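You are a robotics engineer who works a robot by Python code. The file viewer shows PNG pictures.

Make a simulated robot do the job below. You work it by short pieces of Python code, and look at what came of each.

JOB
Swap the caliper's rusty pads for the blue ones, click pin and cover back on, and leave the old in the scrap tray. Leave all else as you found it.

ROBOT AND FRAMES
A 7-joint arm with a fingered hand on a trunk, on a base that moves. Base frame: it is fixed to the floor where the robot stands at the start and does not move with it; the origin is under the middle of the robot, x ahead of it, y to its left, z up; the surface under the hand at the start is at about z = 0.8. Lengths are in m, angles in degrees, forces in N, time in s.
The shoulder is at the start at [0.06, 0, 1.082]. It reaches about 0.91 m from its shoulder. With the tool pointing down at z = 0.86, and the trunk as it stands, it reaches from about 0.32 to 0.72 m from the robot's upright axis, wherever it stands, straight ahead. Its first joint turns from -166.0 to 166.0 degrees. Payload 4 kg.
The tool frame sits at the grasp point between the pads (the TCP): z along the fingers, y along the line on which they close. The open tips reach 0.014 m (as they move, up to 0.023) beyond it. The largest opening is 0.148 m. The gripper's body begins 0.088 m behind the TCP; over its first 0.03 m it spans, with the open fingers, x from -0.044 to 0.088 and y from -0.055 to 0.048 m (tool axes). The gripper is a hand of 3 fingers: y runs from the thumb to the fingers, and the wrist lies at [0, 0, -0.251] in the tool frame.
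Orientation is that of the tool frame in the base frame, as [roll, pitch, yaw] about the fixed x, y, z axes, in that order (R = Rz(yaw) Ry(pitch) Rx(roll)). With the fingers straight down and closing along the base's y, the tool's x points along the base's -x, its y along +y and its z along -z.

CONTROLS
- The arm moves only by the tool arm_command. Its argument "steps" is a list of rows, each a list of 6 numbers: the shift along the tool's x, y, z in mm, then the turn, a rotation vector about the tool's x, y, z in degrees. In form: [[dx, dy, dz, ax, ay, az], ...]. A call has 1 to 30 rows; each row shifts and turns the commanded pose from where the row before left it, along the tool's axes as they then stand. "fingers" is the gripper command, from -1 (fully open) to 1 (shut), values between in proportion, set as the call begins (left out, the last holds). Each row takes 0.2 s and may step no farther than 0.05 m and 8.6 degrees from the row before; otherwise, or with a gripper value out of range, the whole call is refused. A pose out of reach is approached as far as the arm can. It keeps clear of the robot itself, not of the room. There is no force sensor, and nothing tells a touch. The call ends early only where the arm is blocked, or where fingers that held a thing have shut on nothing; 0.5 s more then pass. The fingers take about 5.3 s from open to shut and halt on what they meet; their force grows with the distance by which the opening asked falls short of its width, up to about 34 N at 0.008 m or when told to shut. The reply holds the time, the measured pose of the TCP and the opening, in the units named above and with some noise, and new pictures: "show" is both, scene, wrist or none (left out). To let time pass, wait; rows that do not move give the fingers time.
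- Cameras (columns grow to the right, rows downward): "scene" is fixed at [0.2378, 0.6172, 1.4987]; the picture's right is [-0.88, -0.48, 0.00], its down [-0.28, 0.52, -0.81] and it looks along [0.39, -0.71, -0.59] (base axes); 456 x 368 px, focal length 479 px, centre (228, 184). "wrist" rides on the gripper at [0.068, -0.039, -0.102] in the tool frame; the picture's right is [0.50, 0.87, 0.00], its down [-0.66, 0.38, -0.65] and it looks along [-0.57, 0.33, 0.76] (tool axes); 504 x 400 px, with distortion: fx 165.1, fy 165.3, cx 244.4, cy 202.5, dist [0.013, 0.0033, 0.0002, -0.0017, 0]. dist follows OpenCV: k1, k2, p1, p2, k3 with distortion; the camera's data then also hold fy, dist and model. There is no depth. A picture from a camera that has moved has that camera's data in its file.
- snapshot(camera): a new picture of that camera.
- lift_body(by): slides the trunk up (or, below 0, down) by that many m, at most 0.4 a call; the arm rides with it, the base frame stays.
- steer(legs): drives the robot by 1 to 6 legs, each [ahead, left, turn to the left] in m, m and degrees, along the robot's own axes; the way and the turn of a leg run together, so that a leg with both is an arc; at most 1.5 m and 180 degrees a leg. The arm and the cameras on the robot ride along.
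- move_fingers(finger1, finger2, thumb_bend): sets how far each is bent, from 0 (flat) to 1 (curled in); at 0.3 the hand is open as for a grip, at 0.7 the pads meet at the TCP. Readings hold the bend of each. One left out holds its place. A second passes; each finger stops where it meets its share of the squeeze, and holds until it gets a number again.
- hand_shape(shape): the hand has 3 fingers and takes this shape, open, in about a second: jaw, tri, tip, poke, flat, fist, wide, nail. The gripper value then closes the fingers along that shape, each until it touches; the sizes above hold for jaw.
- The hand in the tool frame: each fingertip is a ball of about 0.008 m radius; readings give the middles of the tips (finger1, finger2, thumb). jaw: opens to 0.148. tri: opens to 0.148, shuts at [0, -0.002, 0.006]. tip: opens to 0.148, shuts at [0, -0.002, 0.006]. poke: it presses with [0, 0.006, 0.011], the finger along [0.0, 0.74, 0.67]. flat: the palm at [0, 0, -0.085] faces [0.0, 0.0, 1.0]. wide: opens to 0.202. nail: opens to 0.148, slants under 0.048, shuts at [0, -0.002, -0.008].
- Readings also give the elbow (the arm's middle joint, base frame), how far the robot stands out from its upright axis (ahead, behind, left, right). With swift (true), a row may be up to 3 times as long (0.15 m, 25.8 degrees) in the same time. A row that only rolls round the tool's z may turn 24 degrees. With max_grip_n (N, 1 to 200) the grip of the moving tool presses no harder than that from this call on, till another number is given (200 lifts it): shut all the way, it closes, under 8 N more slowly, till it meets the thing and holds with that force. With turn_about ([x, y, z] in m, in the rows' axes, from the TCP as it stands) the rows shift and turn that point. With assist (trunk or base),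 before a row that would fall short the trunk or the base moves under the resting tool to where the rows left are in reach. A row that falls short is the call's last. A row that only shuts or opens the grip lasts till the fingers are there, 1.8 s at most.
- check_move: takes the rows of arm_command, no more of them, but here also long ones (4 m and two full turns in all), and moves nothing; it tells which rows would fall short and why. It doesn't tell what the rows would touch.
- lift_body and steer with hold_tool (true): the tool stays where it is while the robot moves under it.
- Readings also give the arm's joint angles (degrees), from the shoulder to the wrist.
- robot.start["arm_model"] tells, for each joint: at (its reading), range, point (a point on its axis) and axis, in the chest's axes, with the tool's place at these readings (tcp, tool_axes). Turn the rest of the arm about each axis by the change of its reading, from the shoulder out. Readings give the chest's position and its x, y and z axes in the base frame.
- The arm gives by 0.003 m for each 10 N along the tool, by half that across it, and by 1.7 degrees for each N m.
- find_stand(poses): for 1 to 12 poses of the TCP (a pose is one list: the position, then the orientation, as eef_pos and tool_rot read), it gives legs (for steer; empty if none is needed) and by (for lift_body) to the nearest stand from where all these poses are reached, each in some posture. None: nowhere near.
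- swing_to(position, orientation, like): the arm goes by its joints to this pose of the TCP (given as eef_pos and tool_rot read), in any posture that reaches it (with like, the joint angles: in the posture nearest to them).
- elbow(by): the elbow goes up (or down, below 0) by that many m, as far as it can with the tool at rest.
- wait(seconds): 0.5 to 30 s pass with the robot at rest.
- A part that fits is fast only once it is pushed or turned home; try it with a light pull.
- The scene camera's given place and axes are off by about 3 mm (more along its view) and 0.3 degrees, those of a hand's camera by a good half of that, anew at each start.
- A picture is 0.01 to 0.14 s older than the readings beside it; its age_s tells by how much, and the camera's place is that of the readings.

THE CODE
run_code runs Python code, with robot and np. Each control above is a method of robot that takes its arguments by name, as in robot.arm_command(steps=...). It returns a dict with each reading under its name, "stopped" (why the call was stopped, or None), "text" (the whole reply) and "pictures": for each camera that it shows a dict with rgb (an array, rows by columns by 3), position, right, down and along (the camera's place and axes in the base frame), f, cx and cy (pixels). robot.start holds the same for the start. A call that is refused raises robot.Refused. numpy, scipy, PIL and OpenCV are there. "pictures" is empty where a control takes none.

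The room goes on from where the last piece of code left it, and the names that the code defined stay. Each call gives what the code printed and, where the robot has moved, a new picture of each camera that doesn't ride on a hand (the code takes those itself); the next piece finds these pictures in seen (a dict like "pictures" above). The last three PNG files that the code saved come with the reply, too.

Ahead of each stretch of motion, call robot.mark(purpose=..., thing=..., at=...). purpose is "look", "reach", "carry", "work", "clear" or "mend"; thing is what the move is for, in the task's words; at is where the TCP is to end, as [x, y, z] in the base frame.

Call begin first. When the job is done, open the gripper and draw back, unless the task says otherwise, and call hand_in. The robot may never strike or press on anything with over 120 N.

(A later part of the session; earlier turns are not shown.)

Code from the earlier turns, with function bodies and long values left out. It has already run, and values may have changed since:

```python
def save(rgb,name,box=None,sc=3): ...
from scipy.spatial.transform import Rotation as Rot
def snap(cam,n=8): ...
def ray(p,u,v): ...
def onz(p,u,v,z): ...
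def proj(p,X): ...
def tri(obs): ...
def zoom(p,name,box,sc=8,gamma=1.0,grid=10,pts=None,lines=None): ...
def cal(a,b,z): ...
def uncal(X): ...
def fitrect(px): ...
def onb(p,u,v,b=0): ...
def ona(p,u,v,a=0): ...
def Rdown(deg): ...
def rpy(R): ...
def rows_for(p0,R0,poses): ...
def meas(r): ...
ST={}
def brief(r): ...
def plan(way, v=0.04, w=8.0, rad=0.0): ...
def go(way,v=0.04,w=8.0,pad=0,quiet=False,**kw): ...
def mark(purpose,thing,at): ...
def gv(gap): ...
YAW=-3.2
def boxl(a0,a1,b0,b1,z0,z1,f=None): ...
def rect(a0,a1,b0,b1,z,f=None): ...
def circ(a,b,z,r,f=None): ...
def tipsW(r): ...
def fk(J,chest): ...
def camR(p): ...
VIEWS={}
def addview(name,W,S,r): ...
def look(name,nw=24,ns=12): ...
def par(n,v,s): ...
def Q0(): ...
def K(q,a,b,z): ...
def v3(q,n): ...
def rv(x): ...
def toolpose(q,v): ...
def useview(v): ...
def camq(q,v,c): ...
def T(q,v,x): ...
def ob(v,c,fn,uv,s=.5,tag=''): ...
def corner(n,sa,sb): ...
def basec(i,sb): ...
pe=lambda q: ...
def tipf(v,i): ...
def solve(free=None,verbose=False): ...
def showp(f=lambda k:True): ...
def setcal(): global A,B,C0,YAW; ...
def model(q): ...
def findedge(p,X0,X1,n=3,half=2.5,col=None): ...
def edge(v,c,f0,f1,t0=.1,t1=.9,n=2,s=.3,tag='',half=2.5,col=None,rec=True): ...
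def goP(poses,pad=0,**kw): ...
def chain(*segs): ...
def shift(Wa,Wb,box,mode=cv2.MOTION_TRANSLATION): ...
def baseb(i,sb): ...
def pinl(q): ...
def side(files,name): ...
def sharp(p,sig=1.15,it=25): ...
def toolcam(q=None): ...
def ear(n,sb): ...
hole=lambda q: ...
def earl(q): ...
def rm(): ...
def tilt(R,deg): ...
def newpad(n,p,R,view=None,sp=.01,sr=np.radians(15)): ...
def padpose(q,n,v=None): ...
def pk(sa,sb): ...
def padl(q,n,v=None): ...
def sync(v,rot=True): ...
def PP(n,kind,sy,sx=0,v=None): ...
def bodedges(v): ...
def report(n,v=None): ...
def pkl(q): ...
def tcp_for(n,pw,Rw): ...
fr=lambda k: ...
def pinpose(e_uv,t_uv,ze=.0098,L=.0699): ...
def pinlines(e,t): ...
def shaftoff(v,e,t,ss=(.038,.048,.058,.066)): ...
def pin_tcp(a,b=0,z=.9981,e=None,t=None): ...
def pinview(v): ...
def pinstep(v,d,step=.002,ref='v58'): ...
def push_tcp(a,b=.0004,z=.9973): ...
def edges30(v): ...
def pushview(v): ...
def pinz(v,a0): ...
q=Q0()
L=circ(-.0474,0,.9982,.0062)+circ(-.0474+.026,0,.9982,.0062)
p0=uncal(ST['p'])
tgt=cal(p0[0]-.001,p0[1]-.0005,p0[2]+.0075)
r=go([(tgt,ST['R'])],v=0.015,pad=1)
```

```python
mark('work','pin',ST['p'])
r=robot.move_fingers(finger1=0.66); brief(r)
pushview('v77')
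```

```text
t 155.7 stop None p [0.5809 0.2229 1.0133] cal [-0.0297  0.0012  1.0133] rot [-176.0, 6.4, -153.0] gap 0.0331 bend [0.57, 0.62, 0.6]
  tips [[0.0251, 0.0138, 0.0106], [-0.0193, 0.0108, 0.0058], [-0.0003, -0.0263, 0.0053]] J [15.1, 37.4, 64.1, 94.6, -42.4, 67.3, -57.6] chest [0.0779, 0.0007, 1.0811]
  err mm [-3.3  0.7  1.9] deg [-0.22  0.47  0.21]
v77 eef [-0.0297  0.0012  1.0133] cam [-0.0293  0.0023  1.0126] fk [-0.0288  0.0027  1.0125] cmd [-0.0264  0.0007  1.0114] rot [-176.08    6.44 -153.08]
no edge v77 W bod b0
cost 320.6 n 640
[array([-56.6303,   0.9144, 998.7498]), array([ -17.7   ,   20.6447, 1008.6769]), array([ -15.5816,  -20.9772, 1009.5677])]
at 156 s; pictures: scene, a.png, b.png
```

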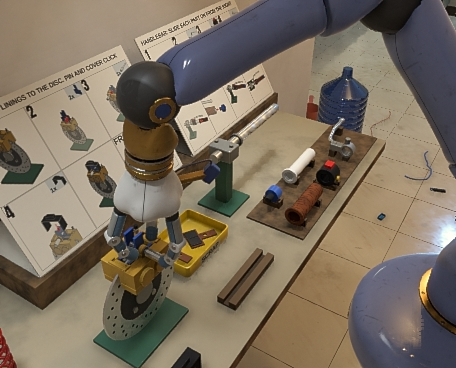

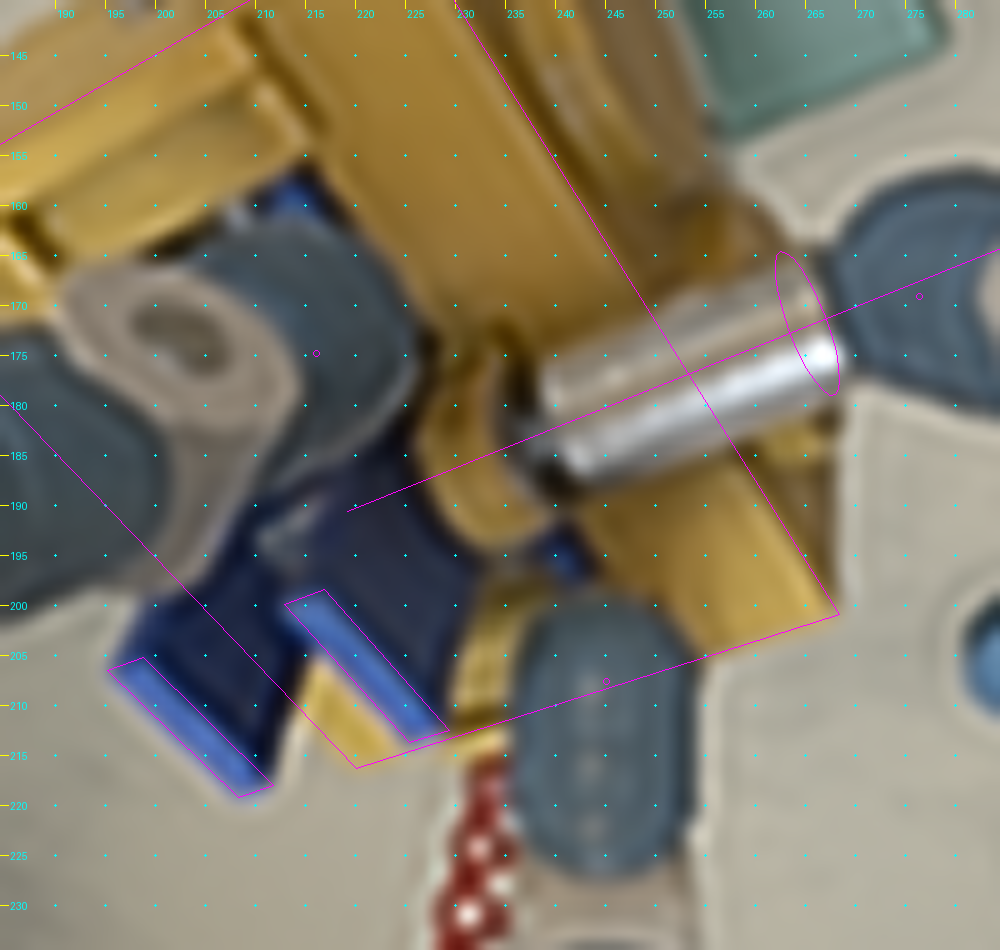

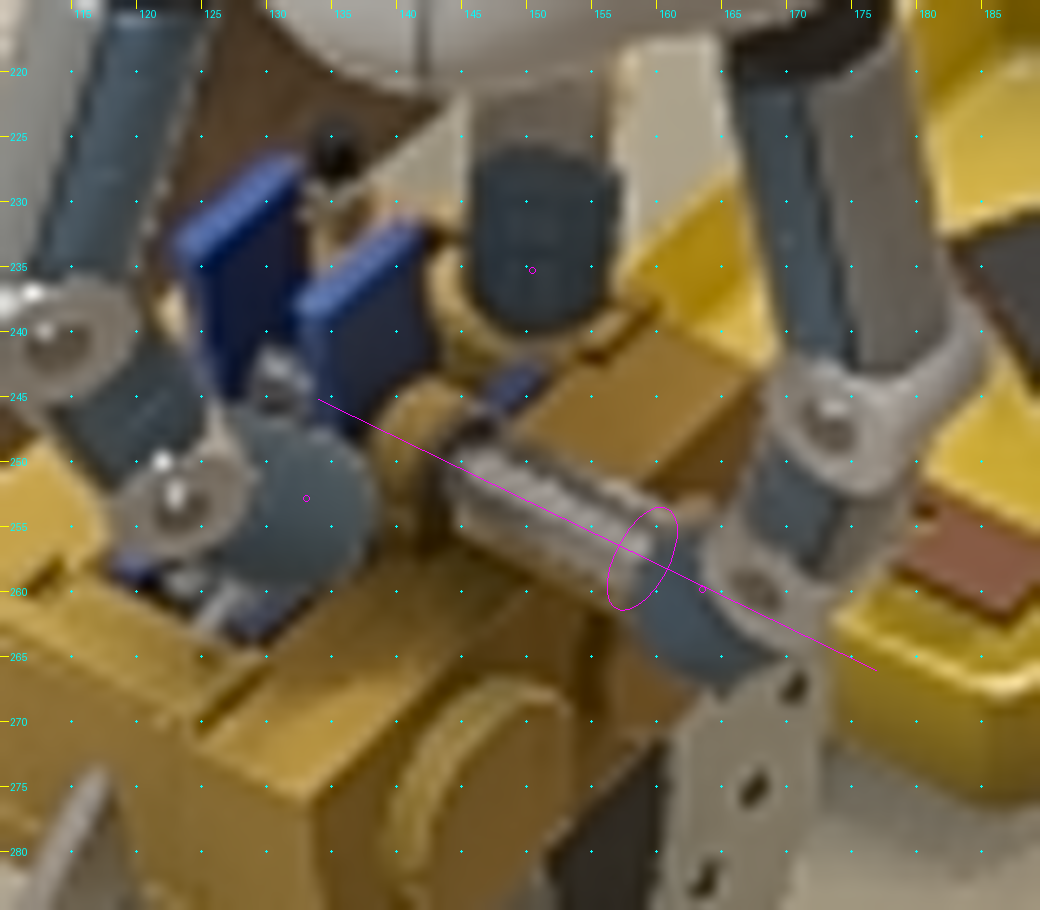

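```python
p0=uncal(ST['p'])
tgt=cal(p0[0]+.004,p0[1],p0[2]+.0012)
mark('work','pin',tgt)
r=go([(tgt,ST['R'])],v=0.007,pad=1)
pushview('v78')
```

```text
t 156.3 stop None p [0.5854 0.2231 1.0134] cal [-0.0252  0.0016  1.0134] rot [-176.3, 6.3, -153.1] gap 0.0342 bend [0.56, 0.62, 0.6]
  tips [[0.0264, 0.0151, 0.0106], [-0.0193, 0.0108, 0.0058], [-0.0003, -0.0263, 0.0053]] J [14.9, 37.9, 63.8, 93.7, -42.5, 67.7, -58.1] chest [0.0779, 0.0007, 1.0811]
  err mm [-2.8  1.1  0.8] deg [0.   0.7  0.15]
v78 eef [-0.0252  0.0016  1.0134] cam [-0.025   0.0013  1.0127] fk [-0.0245  0.0019  1.0125] cmd [-0.0224  0.0007  1.0126] rot [-176.13    6.3  -153.13]
no edge v78 W bod b0
cost 323.5 n 646
[array([-54.5149,   1.3069, 998.5936]), array([ -13.7785,   20.5352, 1008.6352]), array([ -11.6928,  -21.0882, 1009.5331])]
at 156 s; pictures: scene, a.png, b.png
```

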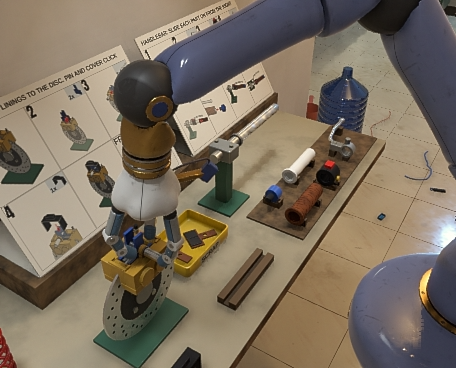

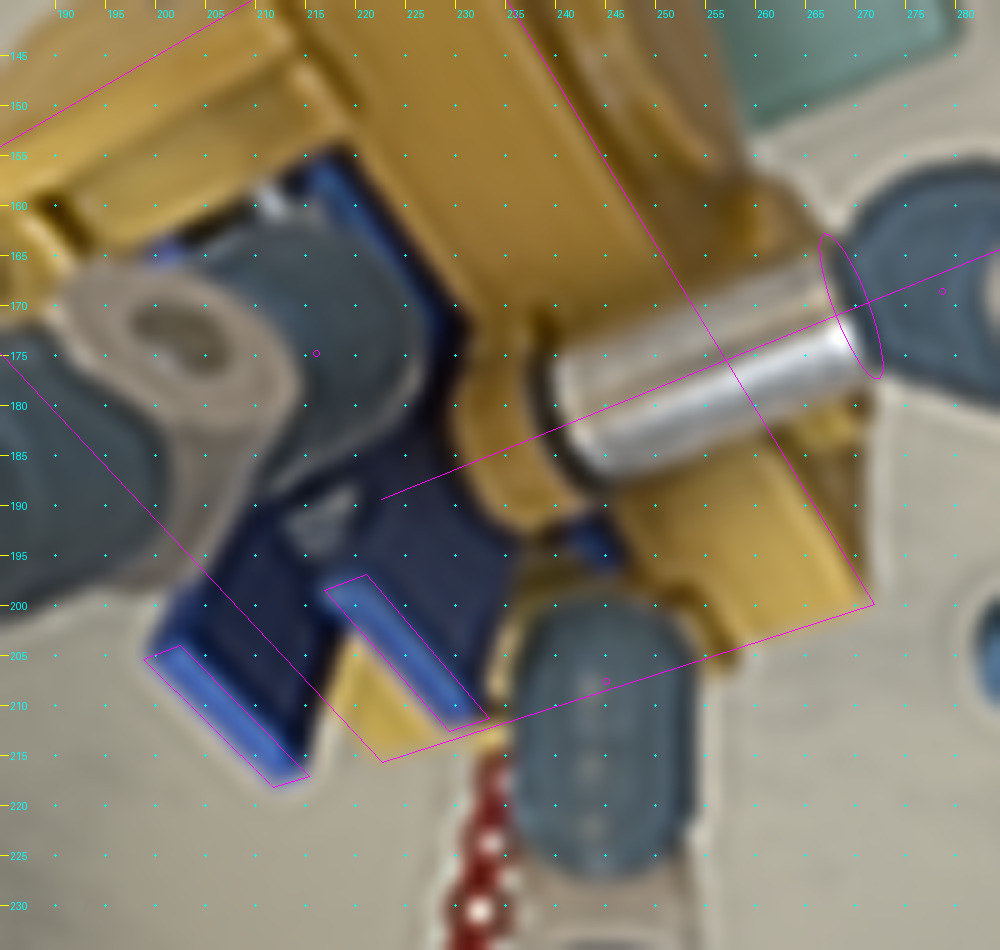

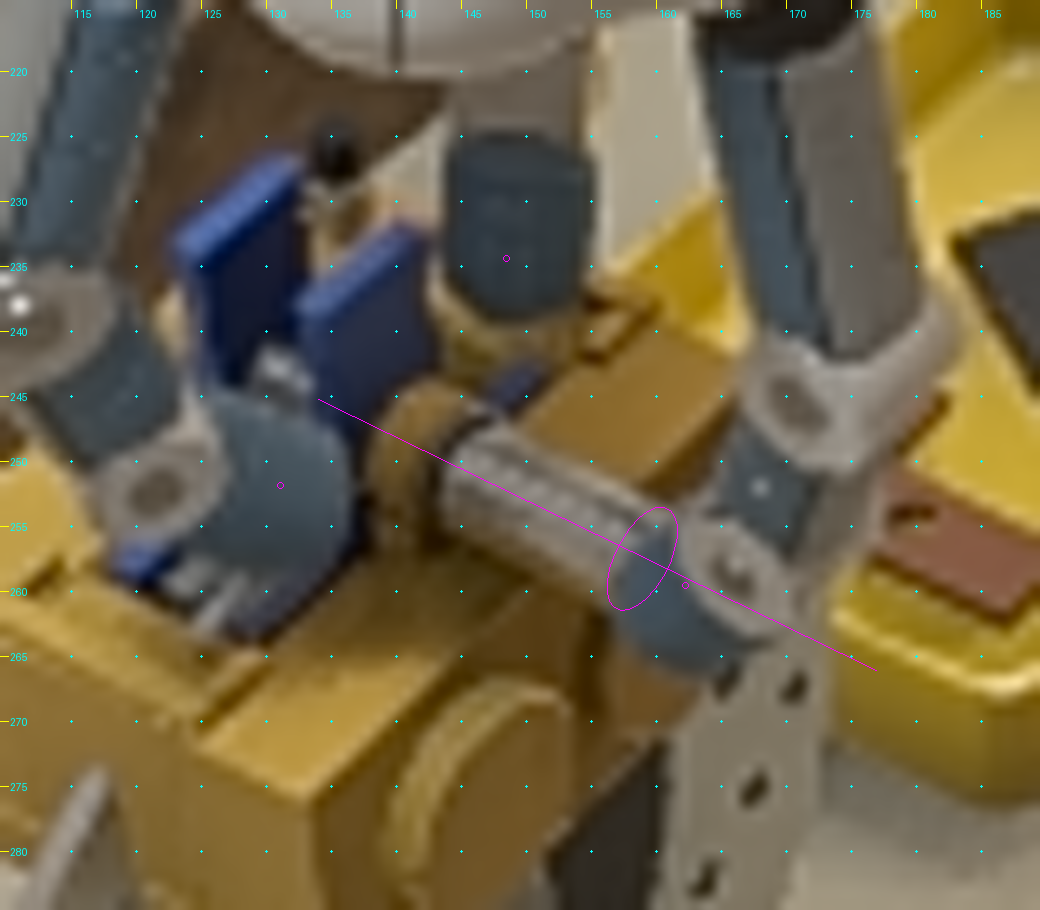

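```python
p0=uncal(ST['p'])
tgt=cal(p0[0]+.003,p0[1],p0[2]+.0003)
mark('work','pin',tgt)
r=go([(tgt,ST['R'])],v=0.007,pad=1)
pushview('v79')
q=Q0()
zoom(camq(q,'v79','S'),'c.png',(125,230,180,275),18,.8,grid=5)
```

```text
t 157.1 stop None p [0.5872 0.2233 1.014 ] cal [-0.0234  0.0019  1.014 ] rot [-176.2, 6.2, -153.1] gap 0.0345 bend [0.56, 0.62, 0.6]
  tips [[0.0278, 0.0144, 0.0114], [-0.0193, 0.0108, 0.0058], [-0.0003, -0.0263, 0.0053]] J [14.7, 38.1, 63.6, 93.3, -42.6, 67.9, -58.3] chest [0.0777, 0.0007, 1.0812]
  err mm [-4.   1.5  1.1] deg [-0.13  0.74  0.14]
v79 eef [-0.0234  0.0019  1.014 ] cam [-0.0239  0.0018  1.0127] fk [-0.0227  0.0017  1.0124] cmd [-0.0194  0.0007  1.0129] rot [-176.16    6.31 -153.11]
cost 326.5 n 653
[array([-53.6296,   0.5746, 998.1632]), array([ -12.1518,   21.1299, 1009.1088]), array([ -10.0483,  -20.4927, 1010.0018])]
at 157 s; pictures: scene, a.png, b.png, c.png
```

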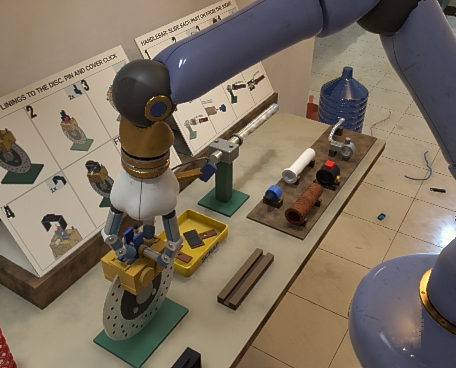

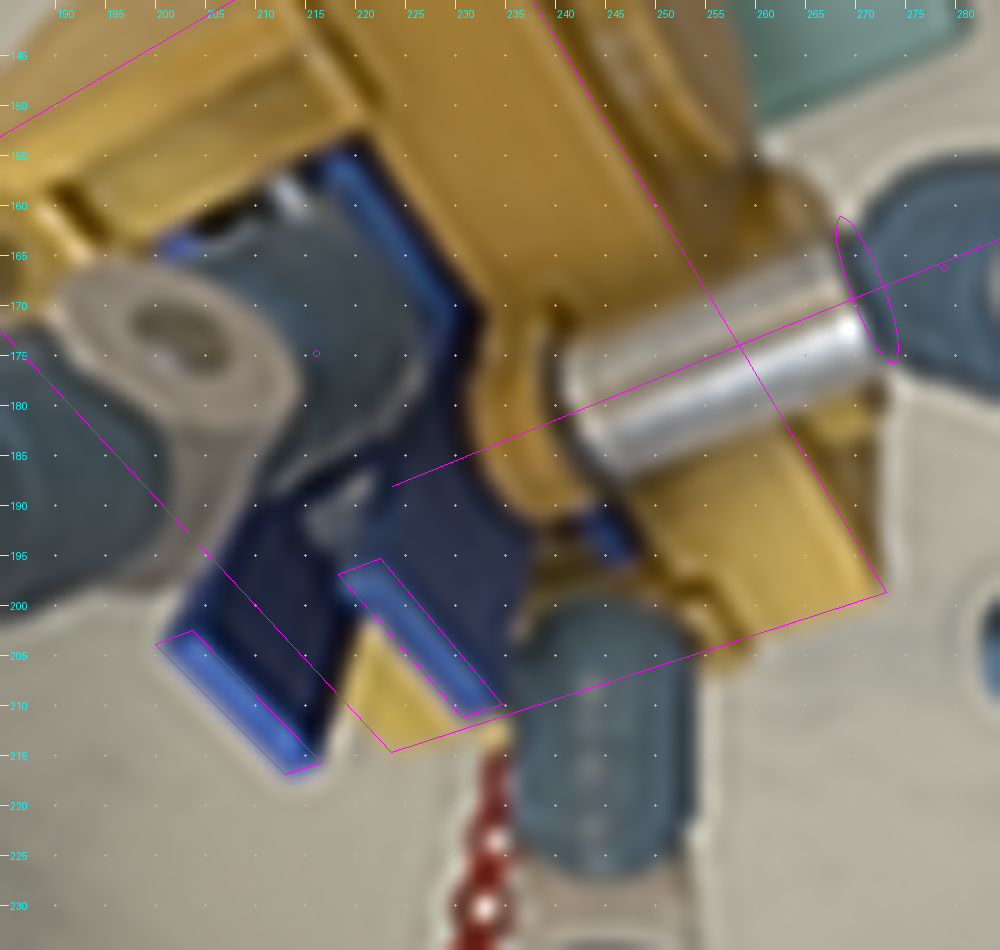

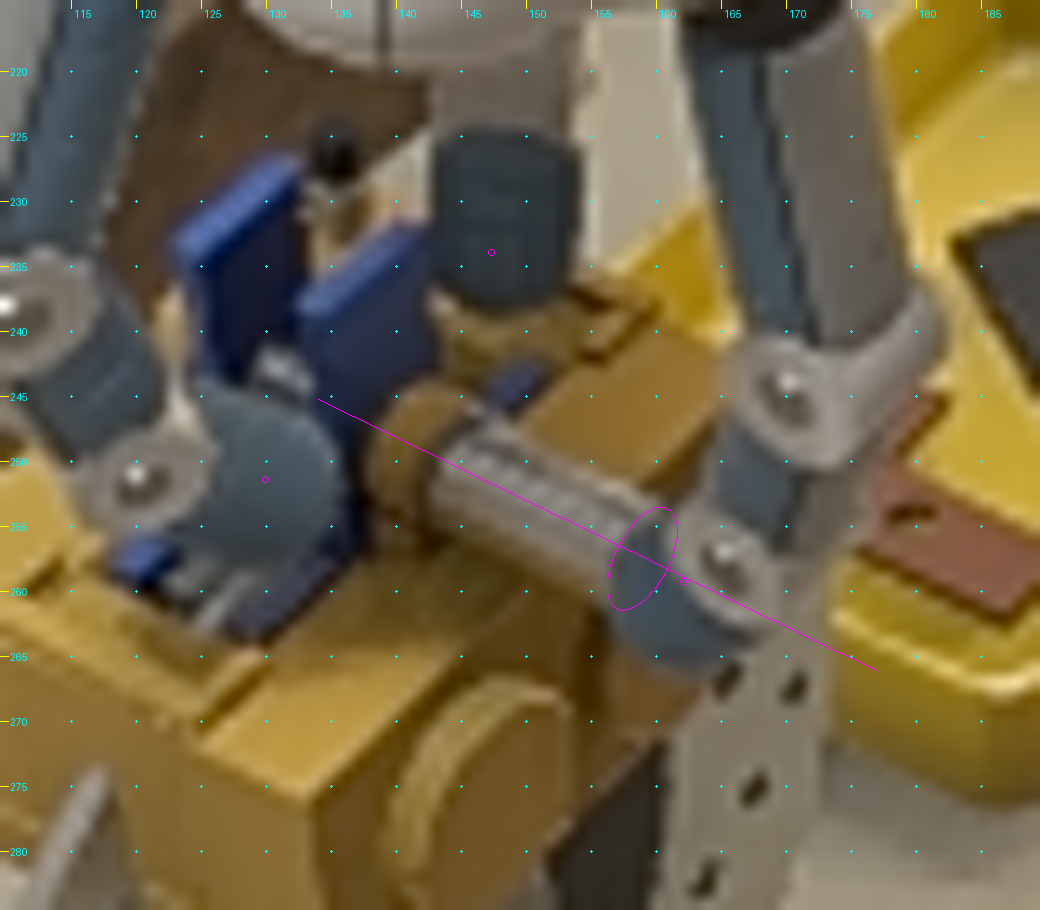

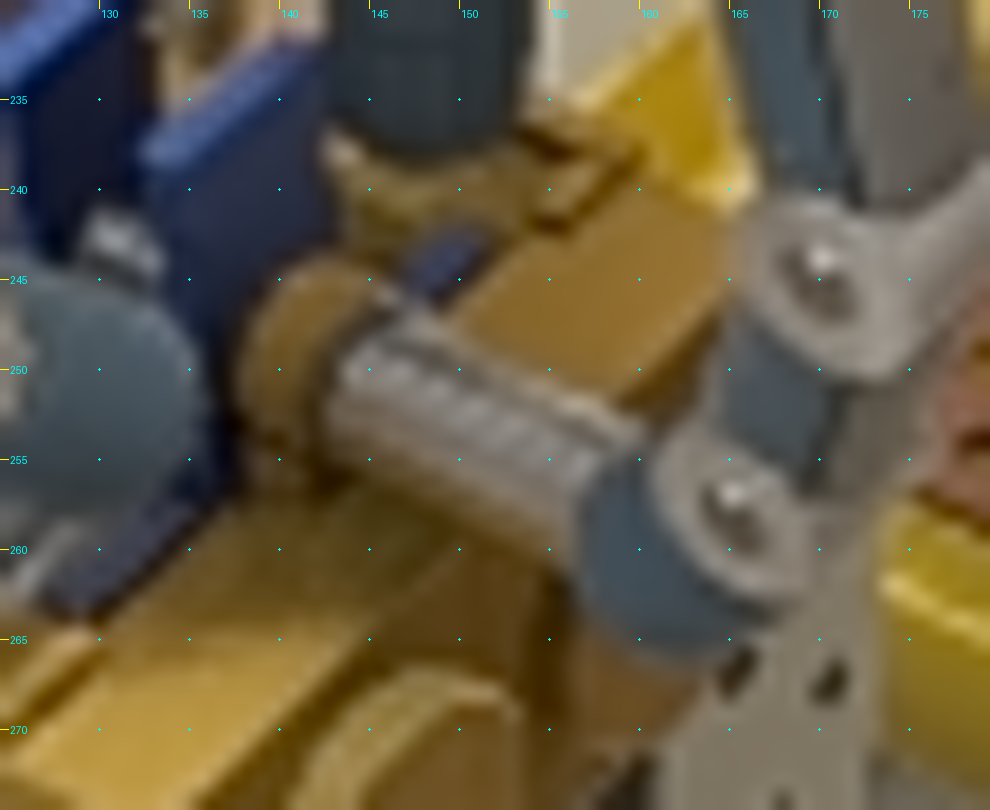

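```python
p0=uncal(ST['p'])
tgt=cal(p0[0]+.0025,p0[1],p0[2]+.0003)
mark('work','pin',tgt)
r=go([(tgt,ST['R'])],v=0.007,pad=1)
pushview('v80')
q=Q0()
import matplotlib
matplotlib.use('Agg')
```

```text
t 157.6 stop None p [0.5888 0.2233 1.0149] cal [-0.0218  0.002   1.0149] rot [-176.2, 6.2, -153.1] gap 0.0376 bend [0.54, 0.62, 0.6]
  tips [[0.0304, 0.0169, 0.0123], [-0.0193, 0.0108, 0.0058], [-0.0003, -0.0263, 0.0053]] J [14.5, 38.5, 63.4, 92.4, -42.6, 68.4, -58.7] chest [0.0776, 0.0007, 1.0811]
  err mm [-4.9  1.6  1.7] deg [-0.13  0.74  0.14]
v80 eef [-0.0218  0.002   1.0149] cam [-0.0218  0.0014  1.0143] fk [-0.0193  0.0013  1.0133] cmd [-0.0169  0.0007  1.0132] rot [-176.2     6.23 -153.16]
no edge v80 W bod b0
cost 326.9 n 659
[array([-54.3113,   0.9945, 998.1484]), array([  -9.4457,   20.6628, 1010.3869]), array([  -7.3688,  -20.9614, 1011.2659])]
Traceback (most recent call last):
  File "code98", line 7, in <module>
    import matplotlib
ModuleNotFoundError: No module named 'matplotlib'
at 158 s; pictures: scene, a.png, b.png
```

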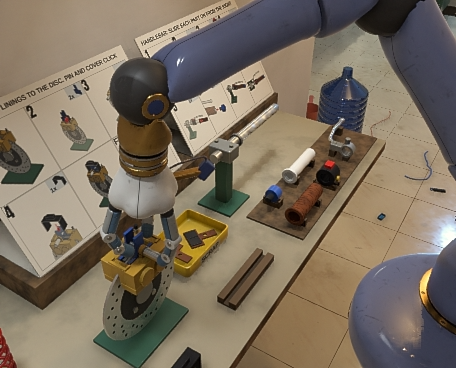

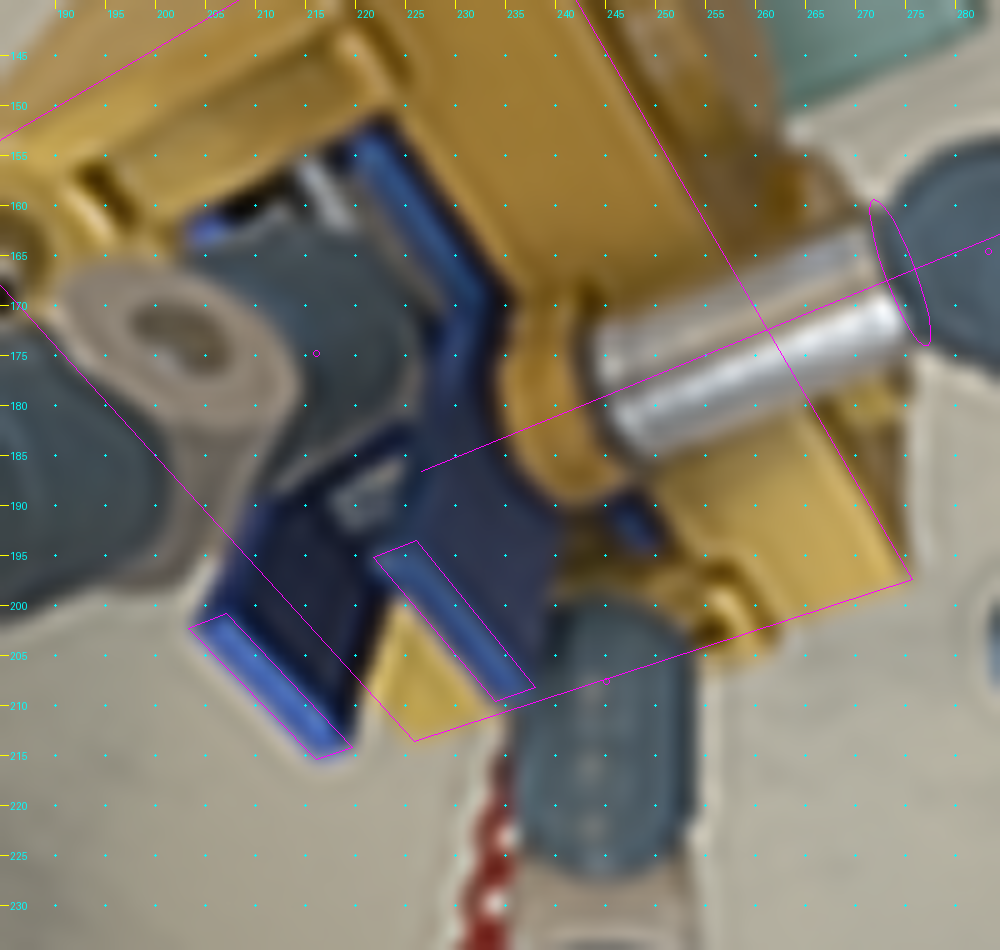

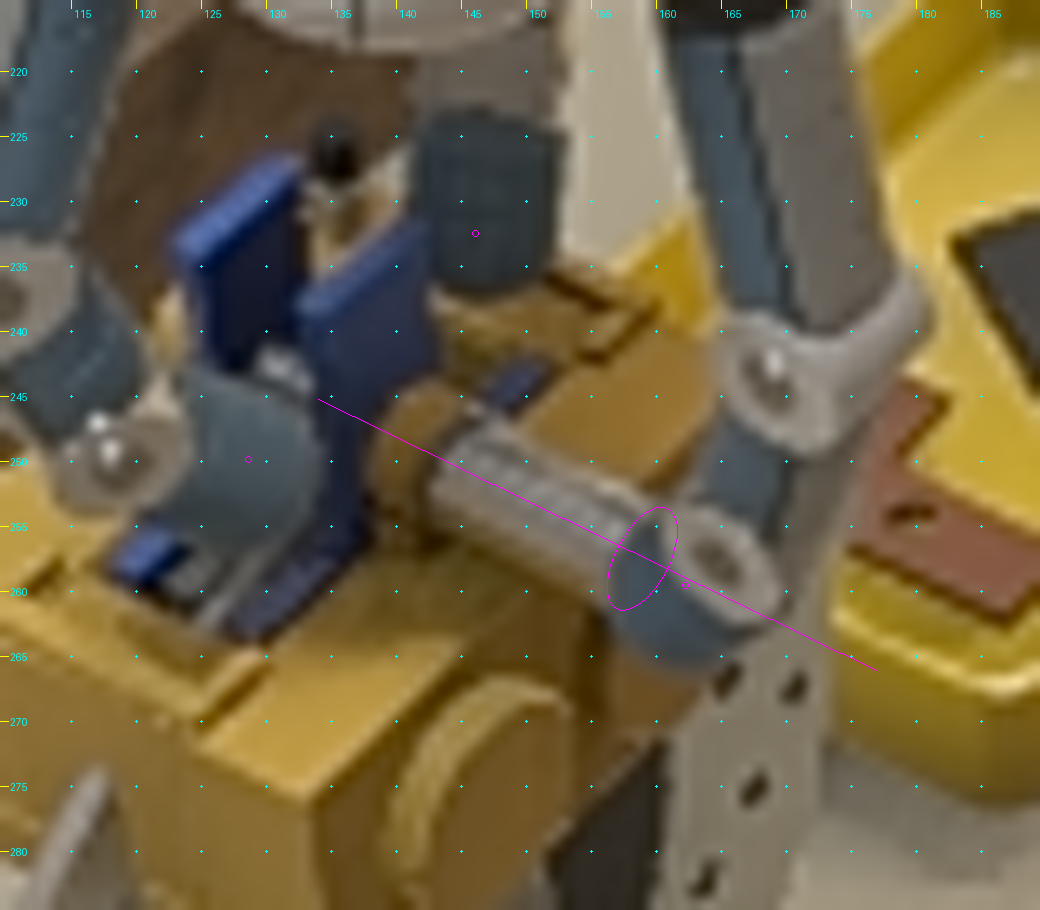

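```python
tgt=cal(-.0375,.009,1.007)
mark('reach','pin',tgt)
r=robot.move_fingers(finger1=0.55,thumb_bend=0.57); brief(r)
from scipy.spatial.transform import Slerp
Rm=Slerp([0,1],Rot.from_matrix([ST['R'],Rdown(YAW)]))(0.4).as_matrix()
r=go([(cal(-.030,.003,1.011),Rm),(tgt,Rdown(YAW))],v=0.03,pad=1,max_grip_n=4)
look('v81'); q=Q0()
tw=[T(q,'v81',t) for t in ST['r']['fingertips']]; print([uncal(t)*1000 for t in tw])
L=circ(-.0474,0,.9978,.0062)+circ(-.0474+.026,0,.9978,.0062)
zoom(sharp(camq(q,'v81','W')),'a.png',(185,140,305,235),8,.8,lines=L+earl(q),pts=tw,grid=5)
zoom(camq(q,'v81','S'),'b.png',(110,215,190,285),13,0.8,lines=L,pts=tw,grid=5)
```

```text
t 158.9 stop None p [0.5927 0.2212 1.0123] cal [-0.0178  0.0002  1.0123] rot [-175.9, 6.7, -153.1] gap 0.0475 bend [0.54, 0.62, 0.56]
  tips [[0.0331, 0.0192, 0.0066], [-0.0193, 0.0108, 0.0058], [-0.0005, -0.0336, 0.0056]] J [14.4, 38.4, 63.2, 92.6, -43.1, 67.9, -58.5] chest [0.0785, 0.0013, 1.0817]
  err mm [-1.  -0.5 -0.9] deg [-0.17  0.16  0.1 ]
t 160.5 stop None p [0.5742 0.2319 1.0066] cal [-0.0369  0.0097  1.0066] rot [180.0, -0.3, 176.6] gap 0.0454 bend [0.55, 0.62, 0.56]
  tips [[0.0311, 0.0177, 0.0056], [-0.0193, 0.0108, 0.0058], [-0.0005, -0.0336, 0.0056]] J [10.3, 39.3, 58.3, 88.6, -34.4, 71.8, -33.2] chest [0.0788, 0.0013, 1.0822]
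  err mm [ 0.6  0.7 -0.4] deg [0.02 0.3  0.06]
v81 eef [-0.0369  0.0097  1.0066] cam [-0.0354  0.0108  1.0072] fk [-0.0365  0.0092  1.006 ] cmd [-0.0375  0.009   1.007 ] rot [-180.     -0.23  176.61]
[array([ -67.3066,   27.917 , 1001.4063]), array([ -16.9   ,   21.0745, 1001.0069]), array([ -35.6483,  -23.3469, 1001.2851])]
at 160 s; pictures: scene, a.png, b.png
```

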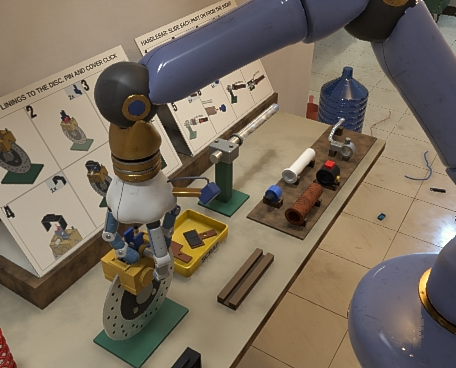

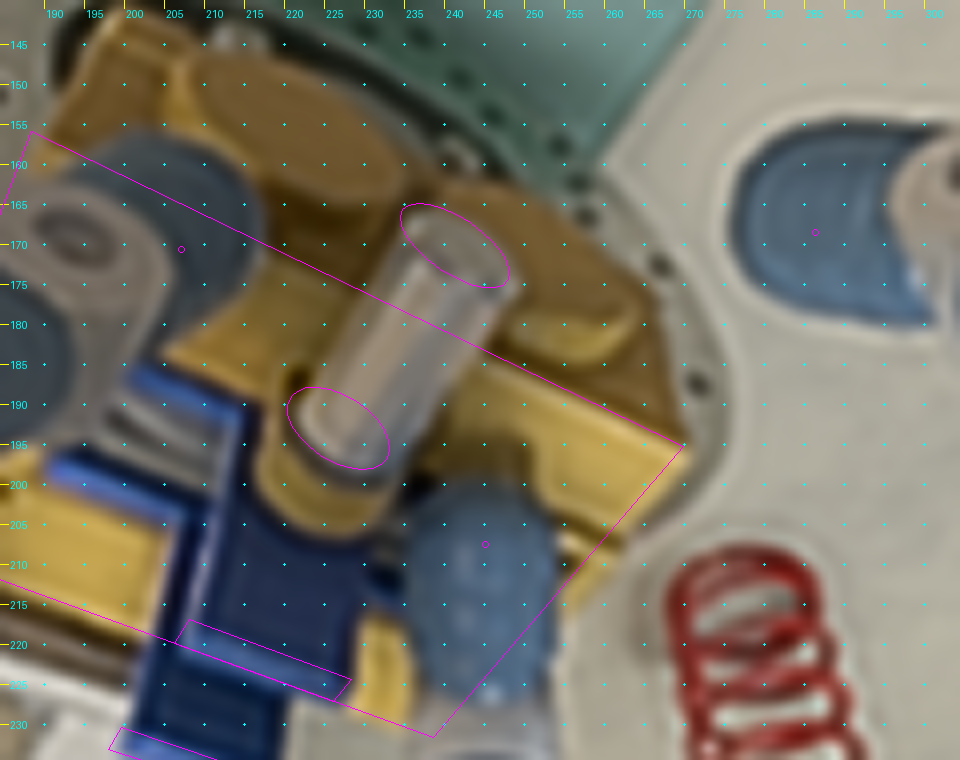

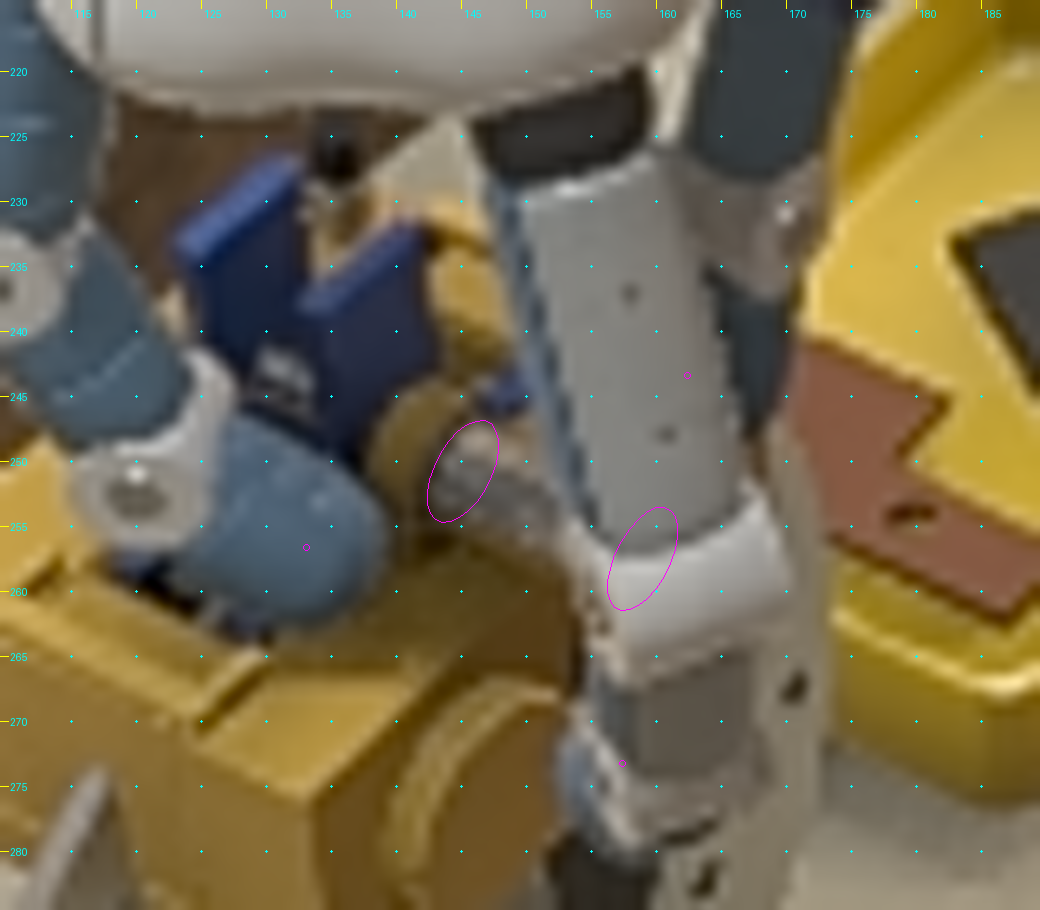

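```python
p0=uncal(ST['p'])
tgt=cal(p0[0]-.003,p0[1],p0[2])
mark('work','pin',tgt)
r=robot.move_fingers(finger1=0.703,finger2=0.703,thumb_bend=0.63); brief(r)
look('v82'); q=Q0()
L=circ(-.0474,0,.9978,.0062)+circ(-.0474+.026,0,.9978,.0062)
tw=[T(q,'v82',t) for t in ST['r']['fingertips']]; print([uncal(t)*1000 for t in tw])
zoom(sharp(camq(q,'v82','W')),'a.png',(195,145,285,225),10,.8,grid=5)
zoom(sharp(camq(q,'v10','W')),'c.png',(195,145,285,225),10,.8,grid=5)
zoom(camq(q,'v82','S'),'b.png',(110,215,190,285),13,0.8,lines=L,pts=tw,grid=5)
```

```text
t 161.7 stop None p [0.5742 0.2319 1.0066] cal [-0.0369  0.0097  1.0066] rot [-180.0, 0.0, 176.5] gap 0.0343 bend [0.57, 0.65, 0.62]
  tips [[0.0276, 0.016, 0.007], [-0.0156, 0.0091, 0.0067], [-0.0005, -0.0262, 0.0063]] J [10.3, 39.3, 58.3, 88.7, -34.4, 71.8, -33.3] chest [0.0789, 0.0013, 1.0822]
  err mm [ 0.6  0.7 -0.4] deg [-0.    0.   -0.04]
v82 eef [-0.0369  0.0097  1.0066] cam [-0.0354  0.0107  1.0072] fk [-0.0371  0.0091  1.0055] cmd [-0.0375  0.009   1.007 ] rot [-179.99   -0.12  176.63]
[array([-63.8149,  26.2044, 999.9457]), array([ -20.6044,   19.3674, 1000.1566]), array([ -35.6521,  -15.9545, 1000.5925])]
at 162 s; pictures: scene, a.png, c.png, b.png
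```

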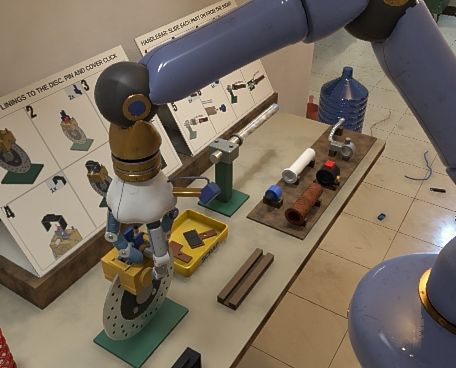

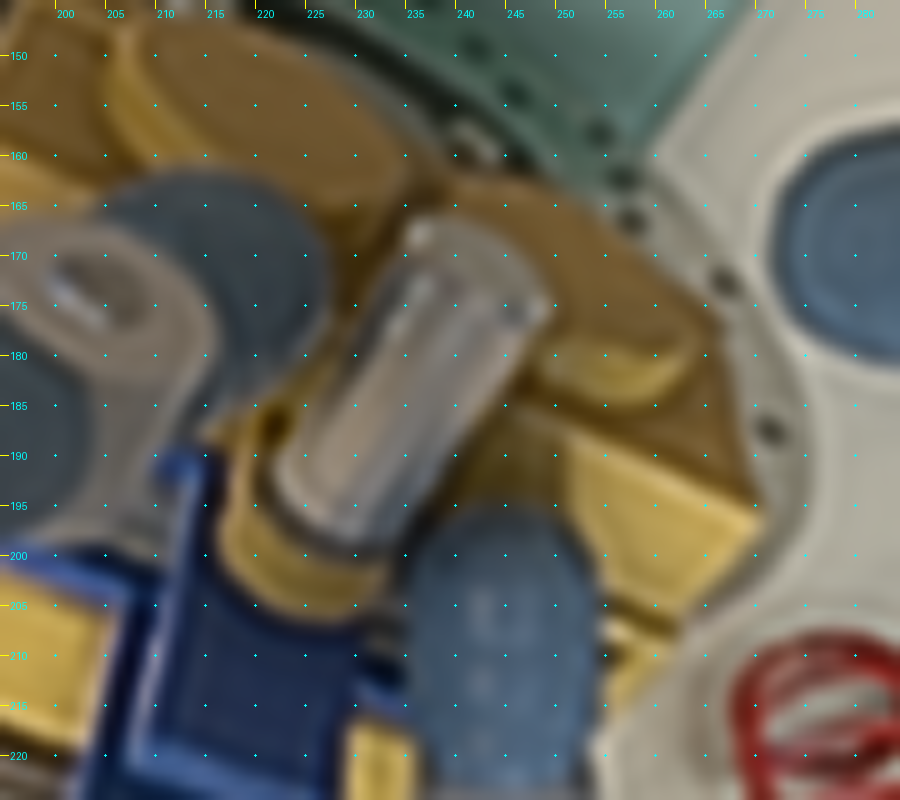

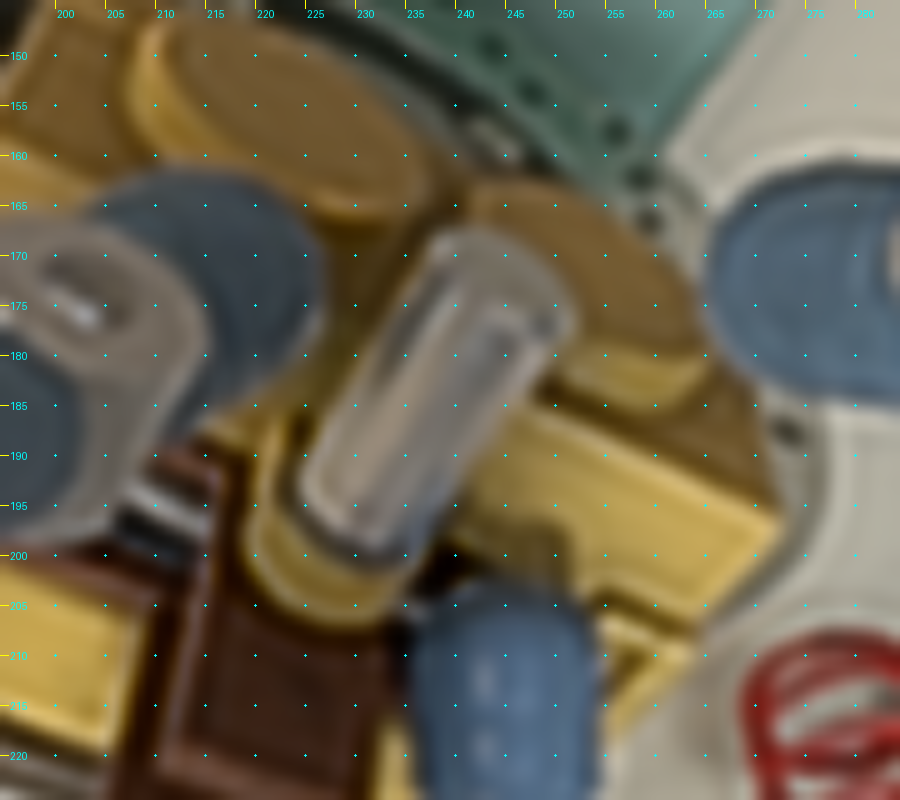

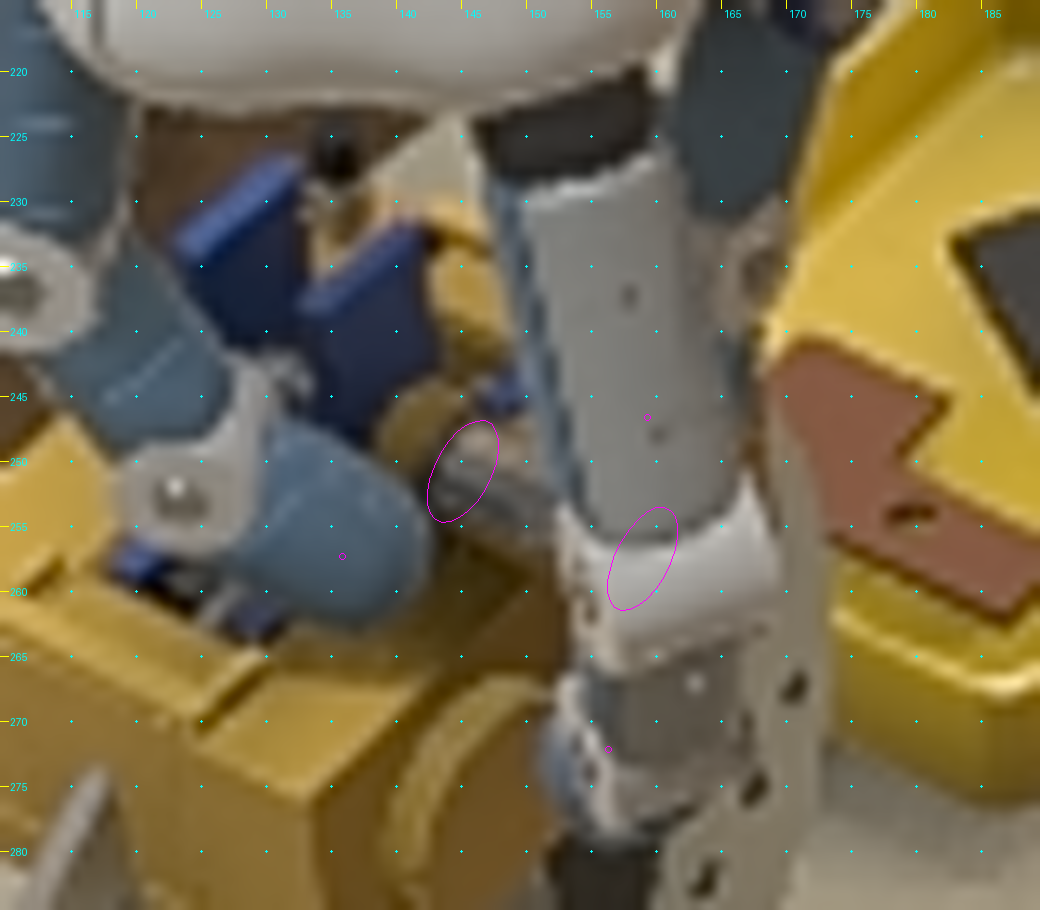

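```python
r=robot.snapshot(camera='wrist'); print(r['text'])
```

```text
taken
at 162 s; pictures: none, as the robot has not moved
```

```python
r=robot.wait(seconds=2.0); brief(r)
look('v83'); q=Q0()
tw=[T(q,'v83',t) for t in ST['r']['fingertips']]; print([uncal(t)*1000 for t in tw])
zoom(sharp(camq(q,'v83','W')),'a.png',(195,145,285,225),10,.8,grid=5)
```

```text
t 163.7 stop None p [0.5742 0.2319 1.0067] cal [-0.0369  0.0097  1.0067] rot [-180.0, 0.0, 176.5] gap 0.023 bend [0.62, 0.68, 0.63]
  tips [[0.0201, 0.0112, 0.0072], [-0.0088, 0.005, 0.0072], [-0.0002, -0.0214, 0.0062]] J [10.3, 39.2, 58.3, 88.6, -34.4, 71.8, -33.3] chest [0.0789, 0.0013, 1.0822]
  err mm [ 0.6  0.7 -0.3] deg [-0.    0.   -0.04]
v83 eef [-0.0369  0.0097  1.0067] cam [-0.0354  0.0108  1.0073] fk [-0.0364  0.0092  1.0067] cmd [-0.0375  0.009   1.007 ] rot [-179.99   -0.11  176.64]
[array([-56.3065,  21.4224, 999.8348]), array([-27.3966,  15.269 , 999.7781]), array([ -35.9519,  -11.1447, 1000.7978])]
at 164 s; pictures: scene, a.png
```

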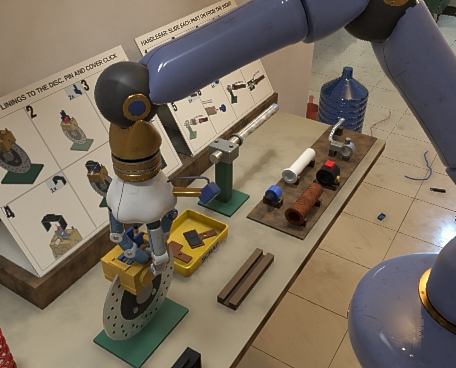

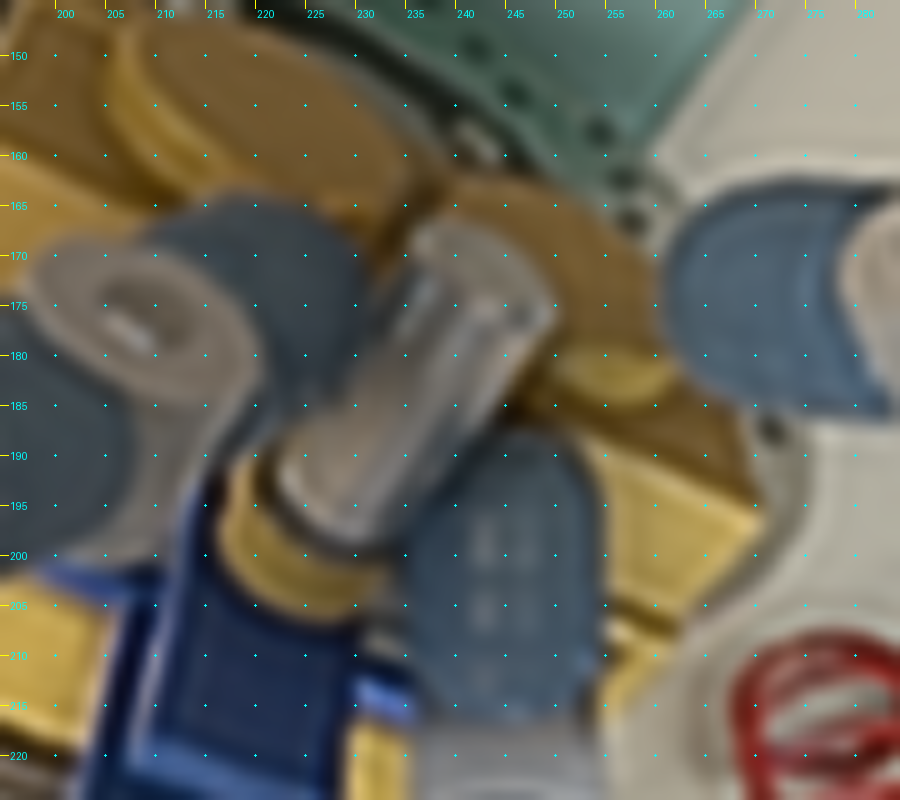

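```python
p0=uncal(ST['p'])
tgt=cal(p0[0]-.003,p0[1],p0[2])
mark('work','pin',tgt)
r=go([(tgt,ST['R'])],v=0.003,pad=1)
look('v84'); q=Q0()
tw=[T(q,'v84',t) for t in ST['r']['fingertips']]; print([uncal(t)*1000 for t in tw])
zoom(sharp(camq(q,'v84','W')),'a.png',(195,145,285,225),10,.8,grid=5)
zoom(camq(q,'v84','S'),'b.png',(125,230,180,275),18,.8,grid=5)
```

```text
t 164.6 stop None p [0.5721 0.232  1.006 ] cal [-0.039   0.0097  1.006 ] rot [-180.0, -0.1, 176.7] gap 0.02 bend [0.63, 0.69, 0.64]
  tips [[0.0172, 0.0104, 0.0068], [-0.0083, 0.0046, 0.0057], [-0.0002, -0.0214, 0.0062]] J [10.5, 38.8, 58.5, 89.4, -34.3, 71.4, -33.1] chest [0.0794, 0.0003, 1.0823]
  err mm [ 1.5  0.6 -1. ] deg [0.01 0.1  0.16]
v84 eef [-0.039   0.0097  1.006 ] cam [-0.0397  0.0092  1.0057] fk [-0.0396  0.0094  1.0063] cmd [-0.0405  0.009   1.007 ] rot [-179.97   -0.11  176.69]
[array([-56.5741,  19.8233, 999.0936]), array([ -31.0574,   14.0881, 1000.1451]), array([-39.0929, -11.9325, 999.6733])]
at 165 s; pictures: scene, a.png, b.png
```

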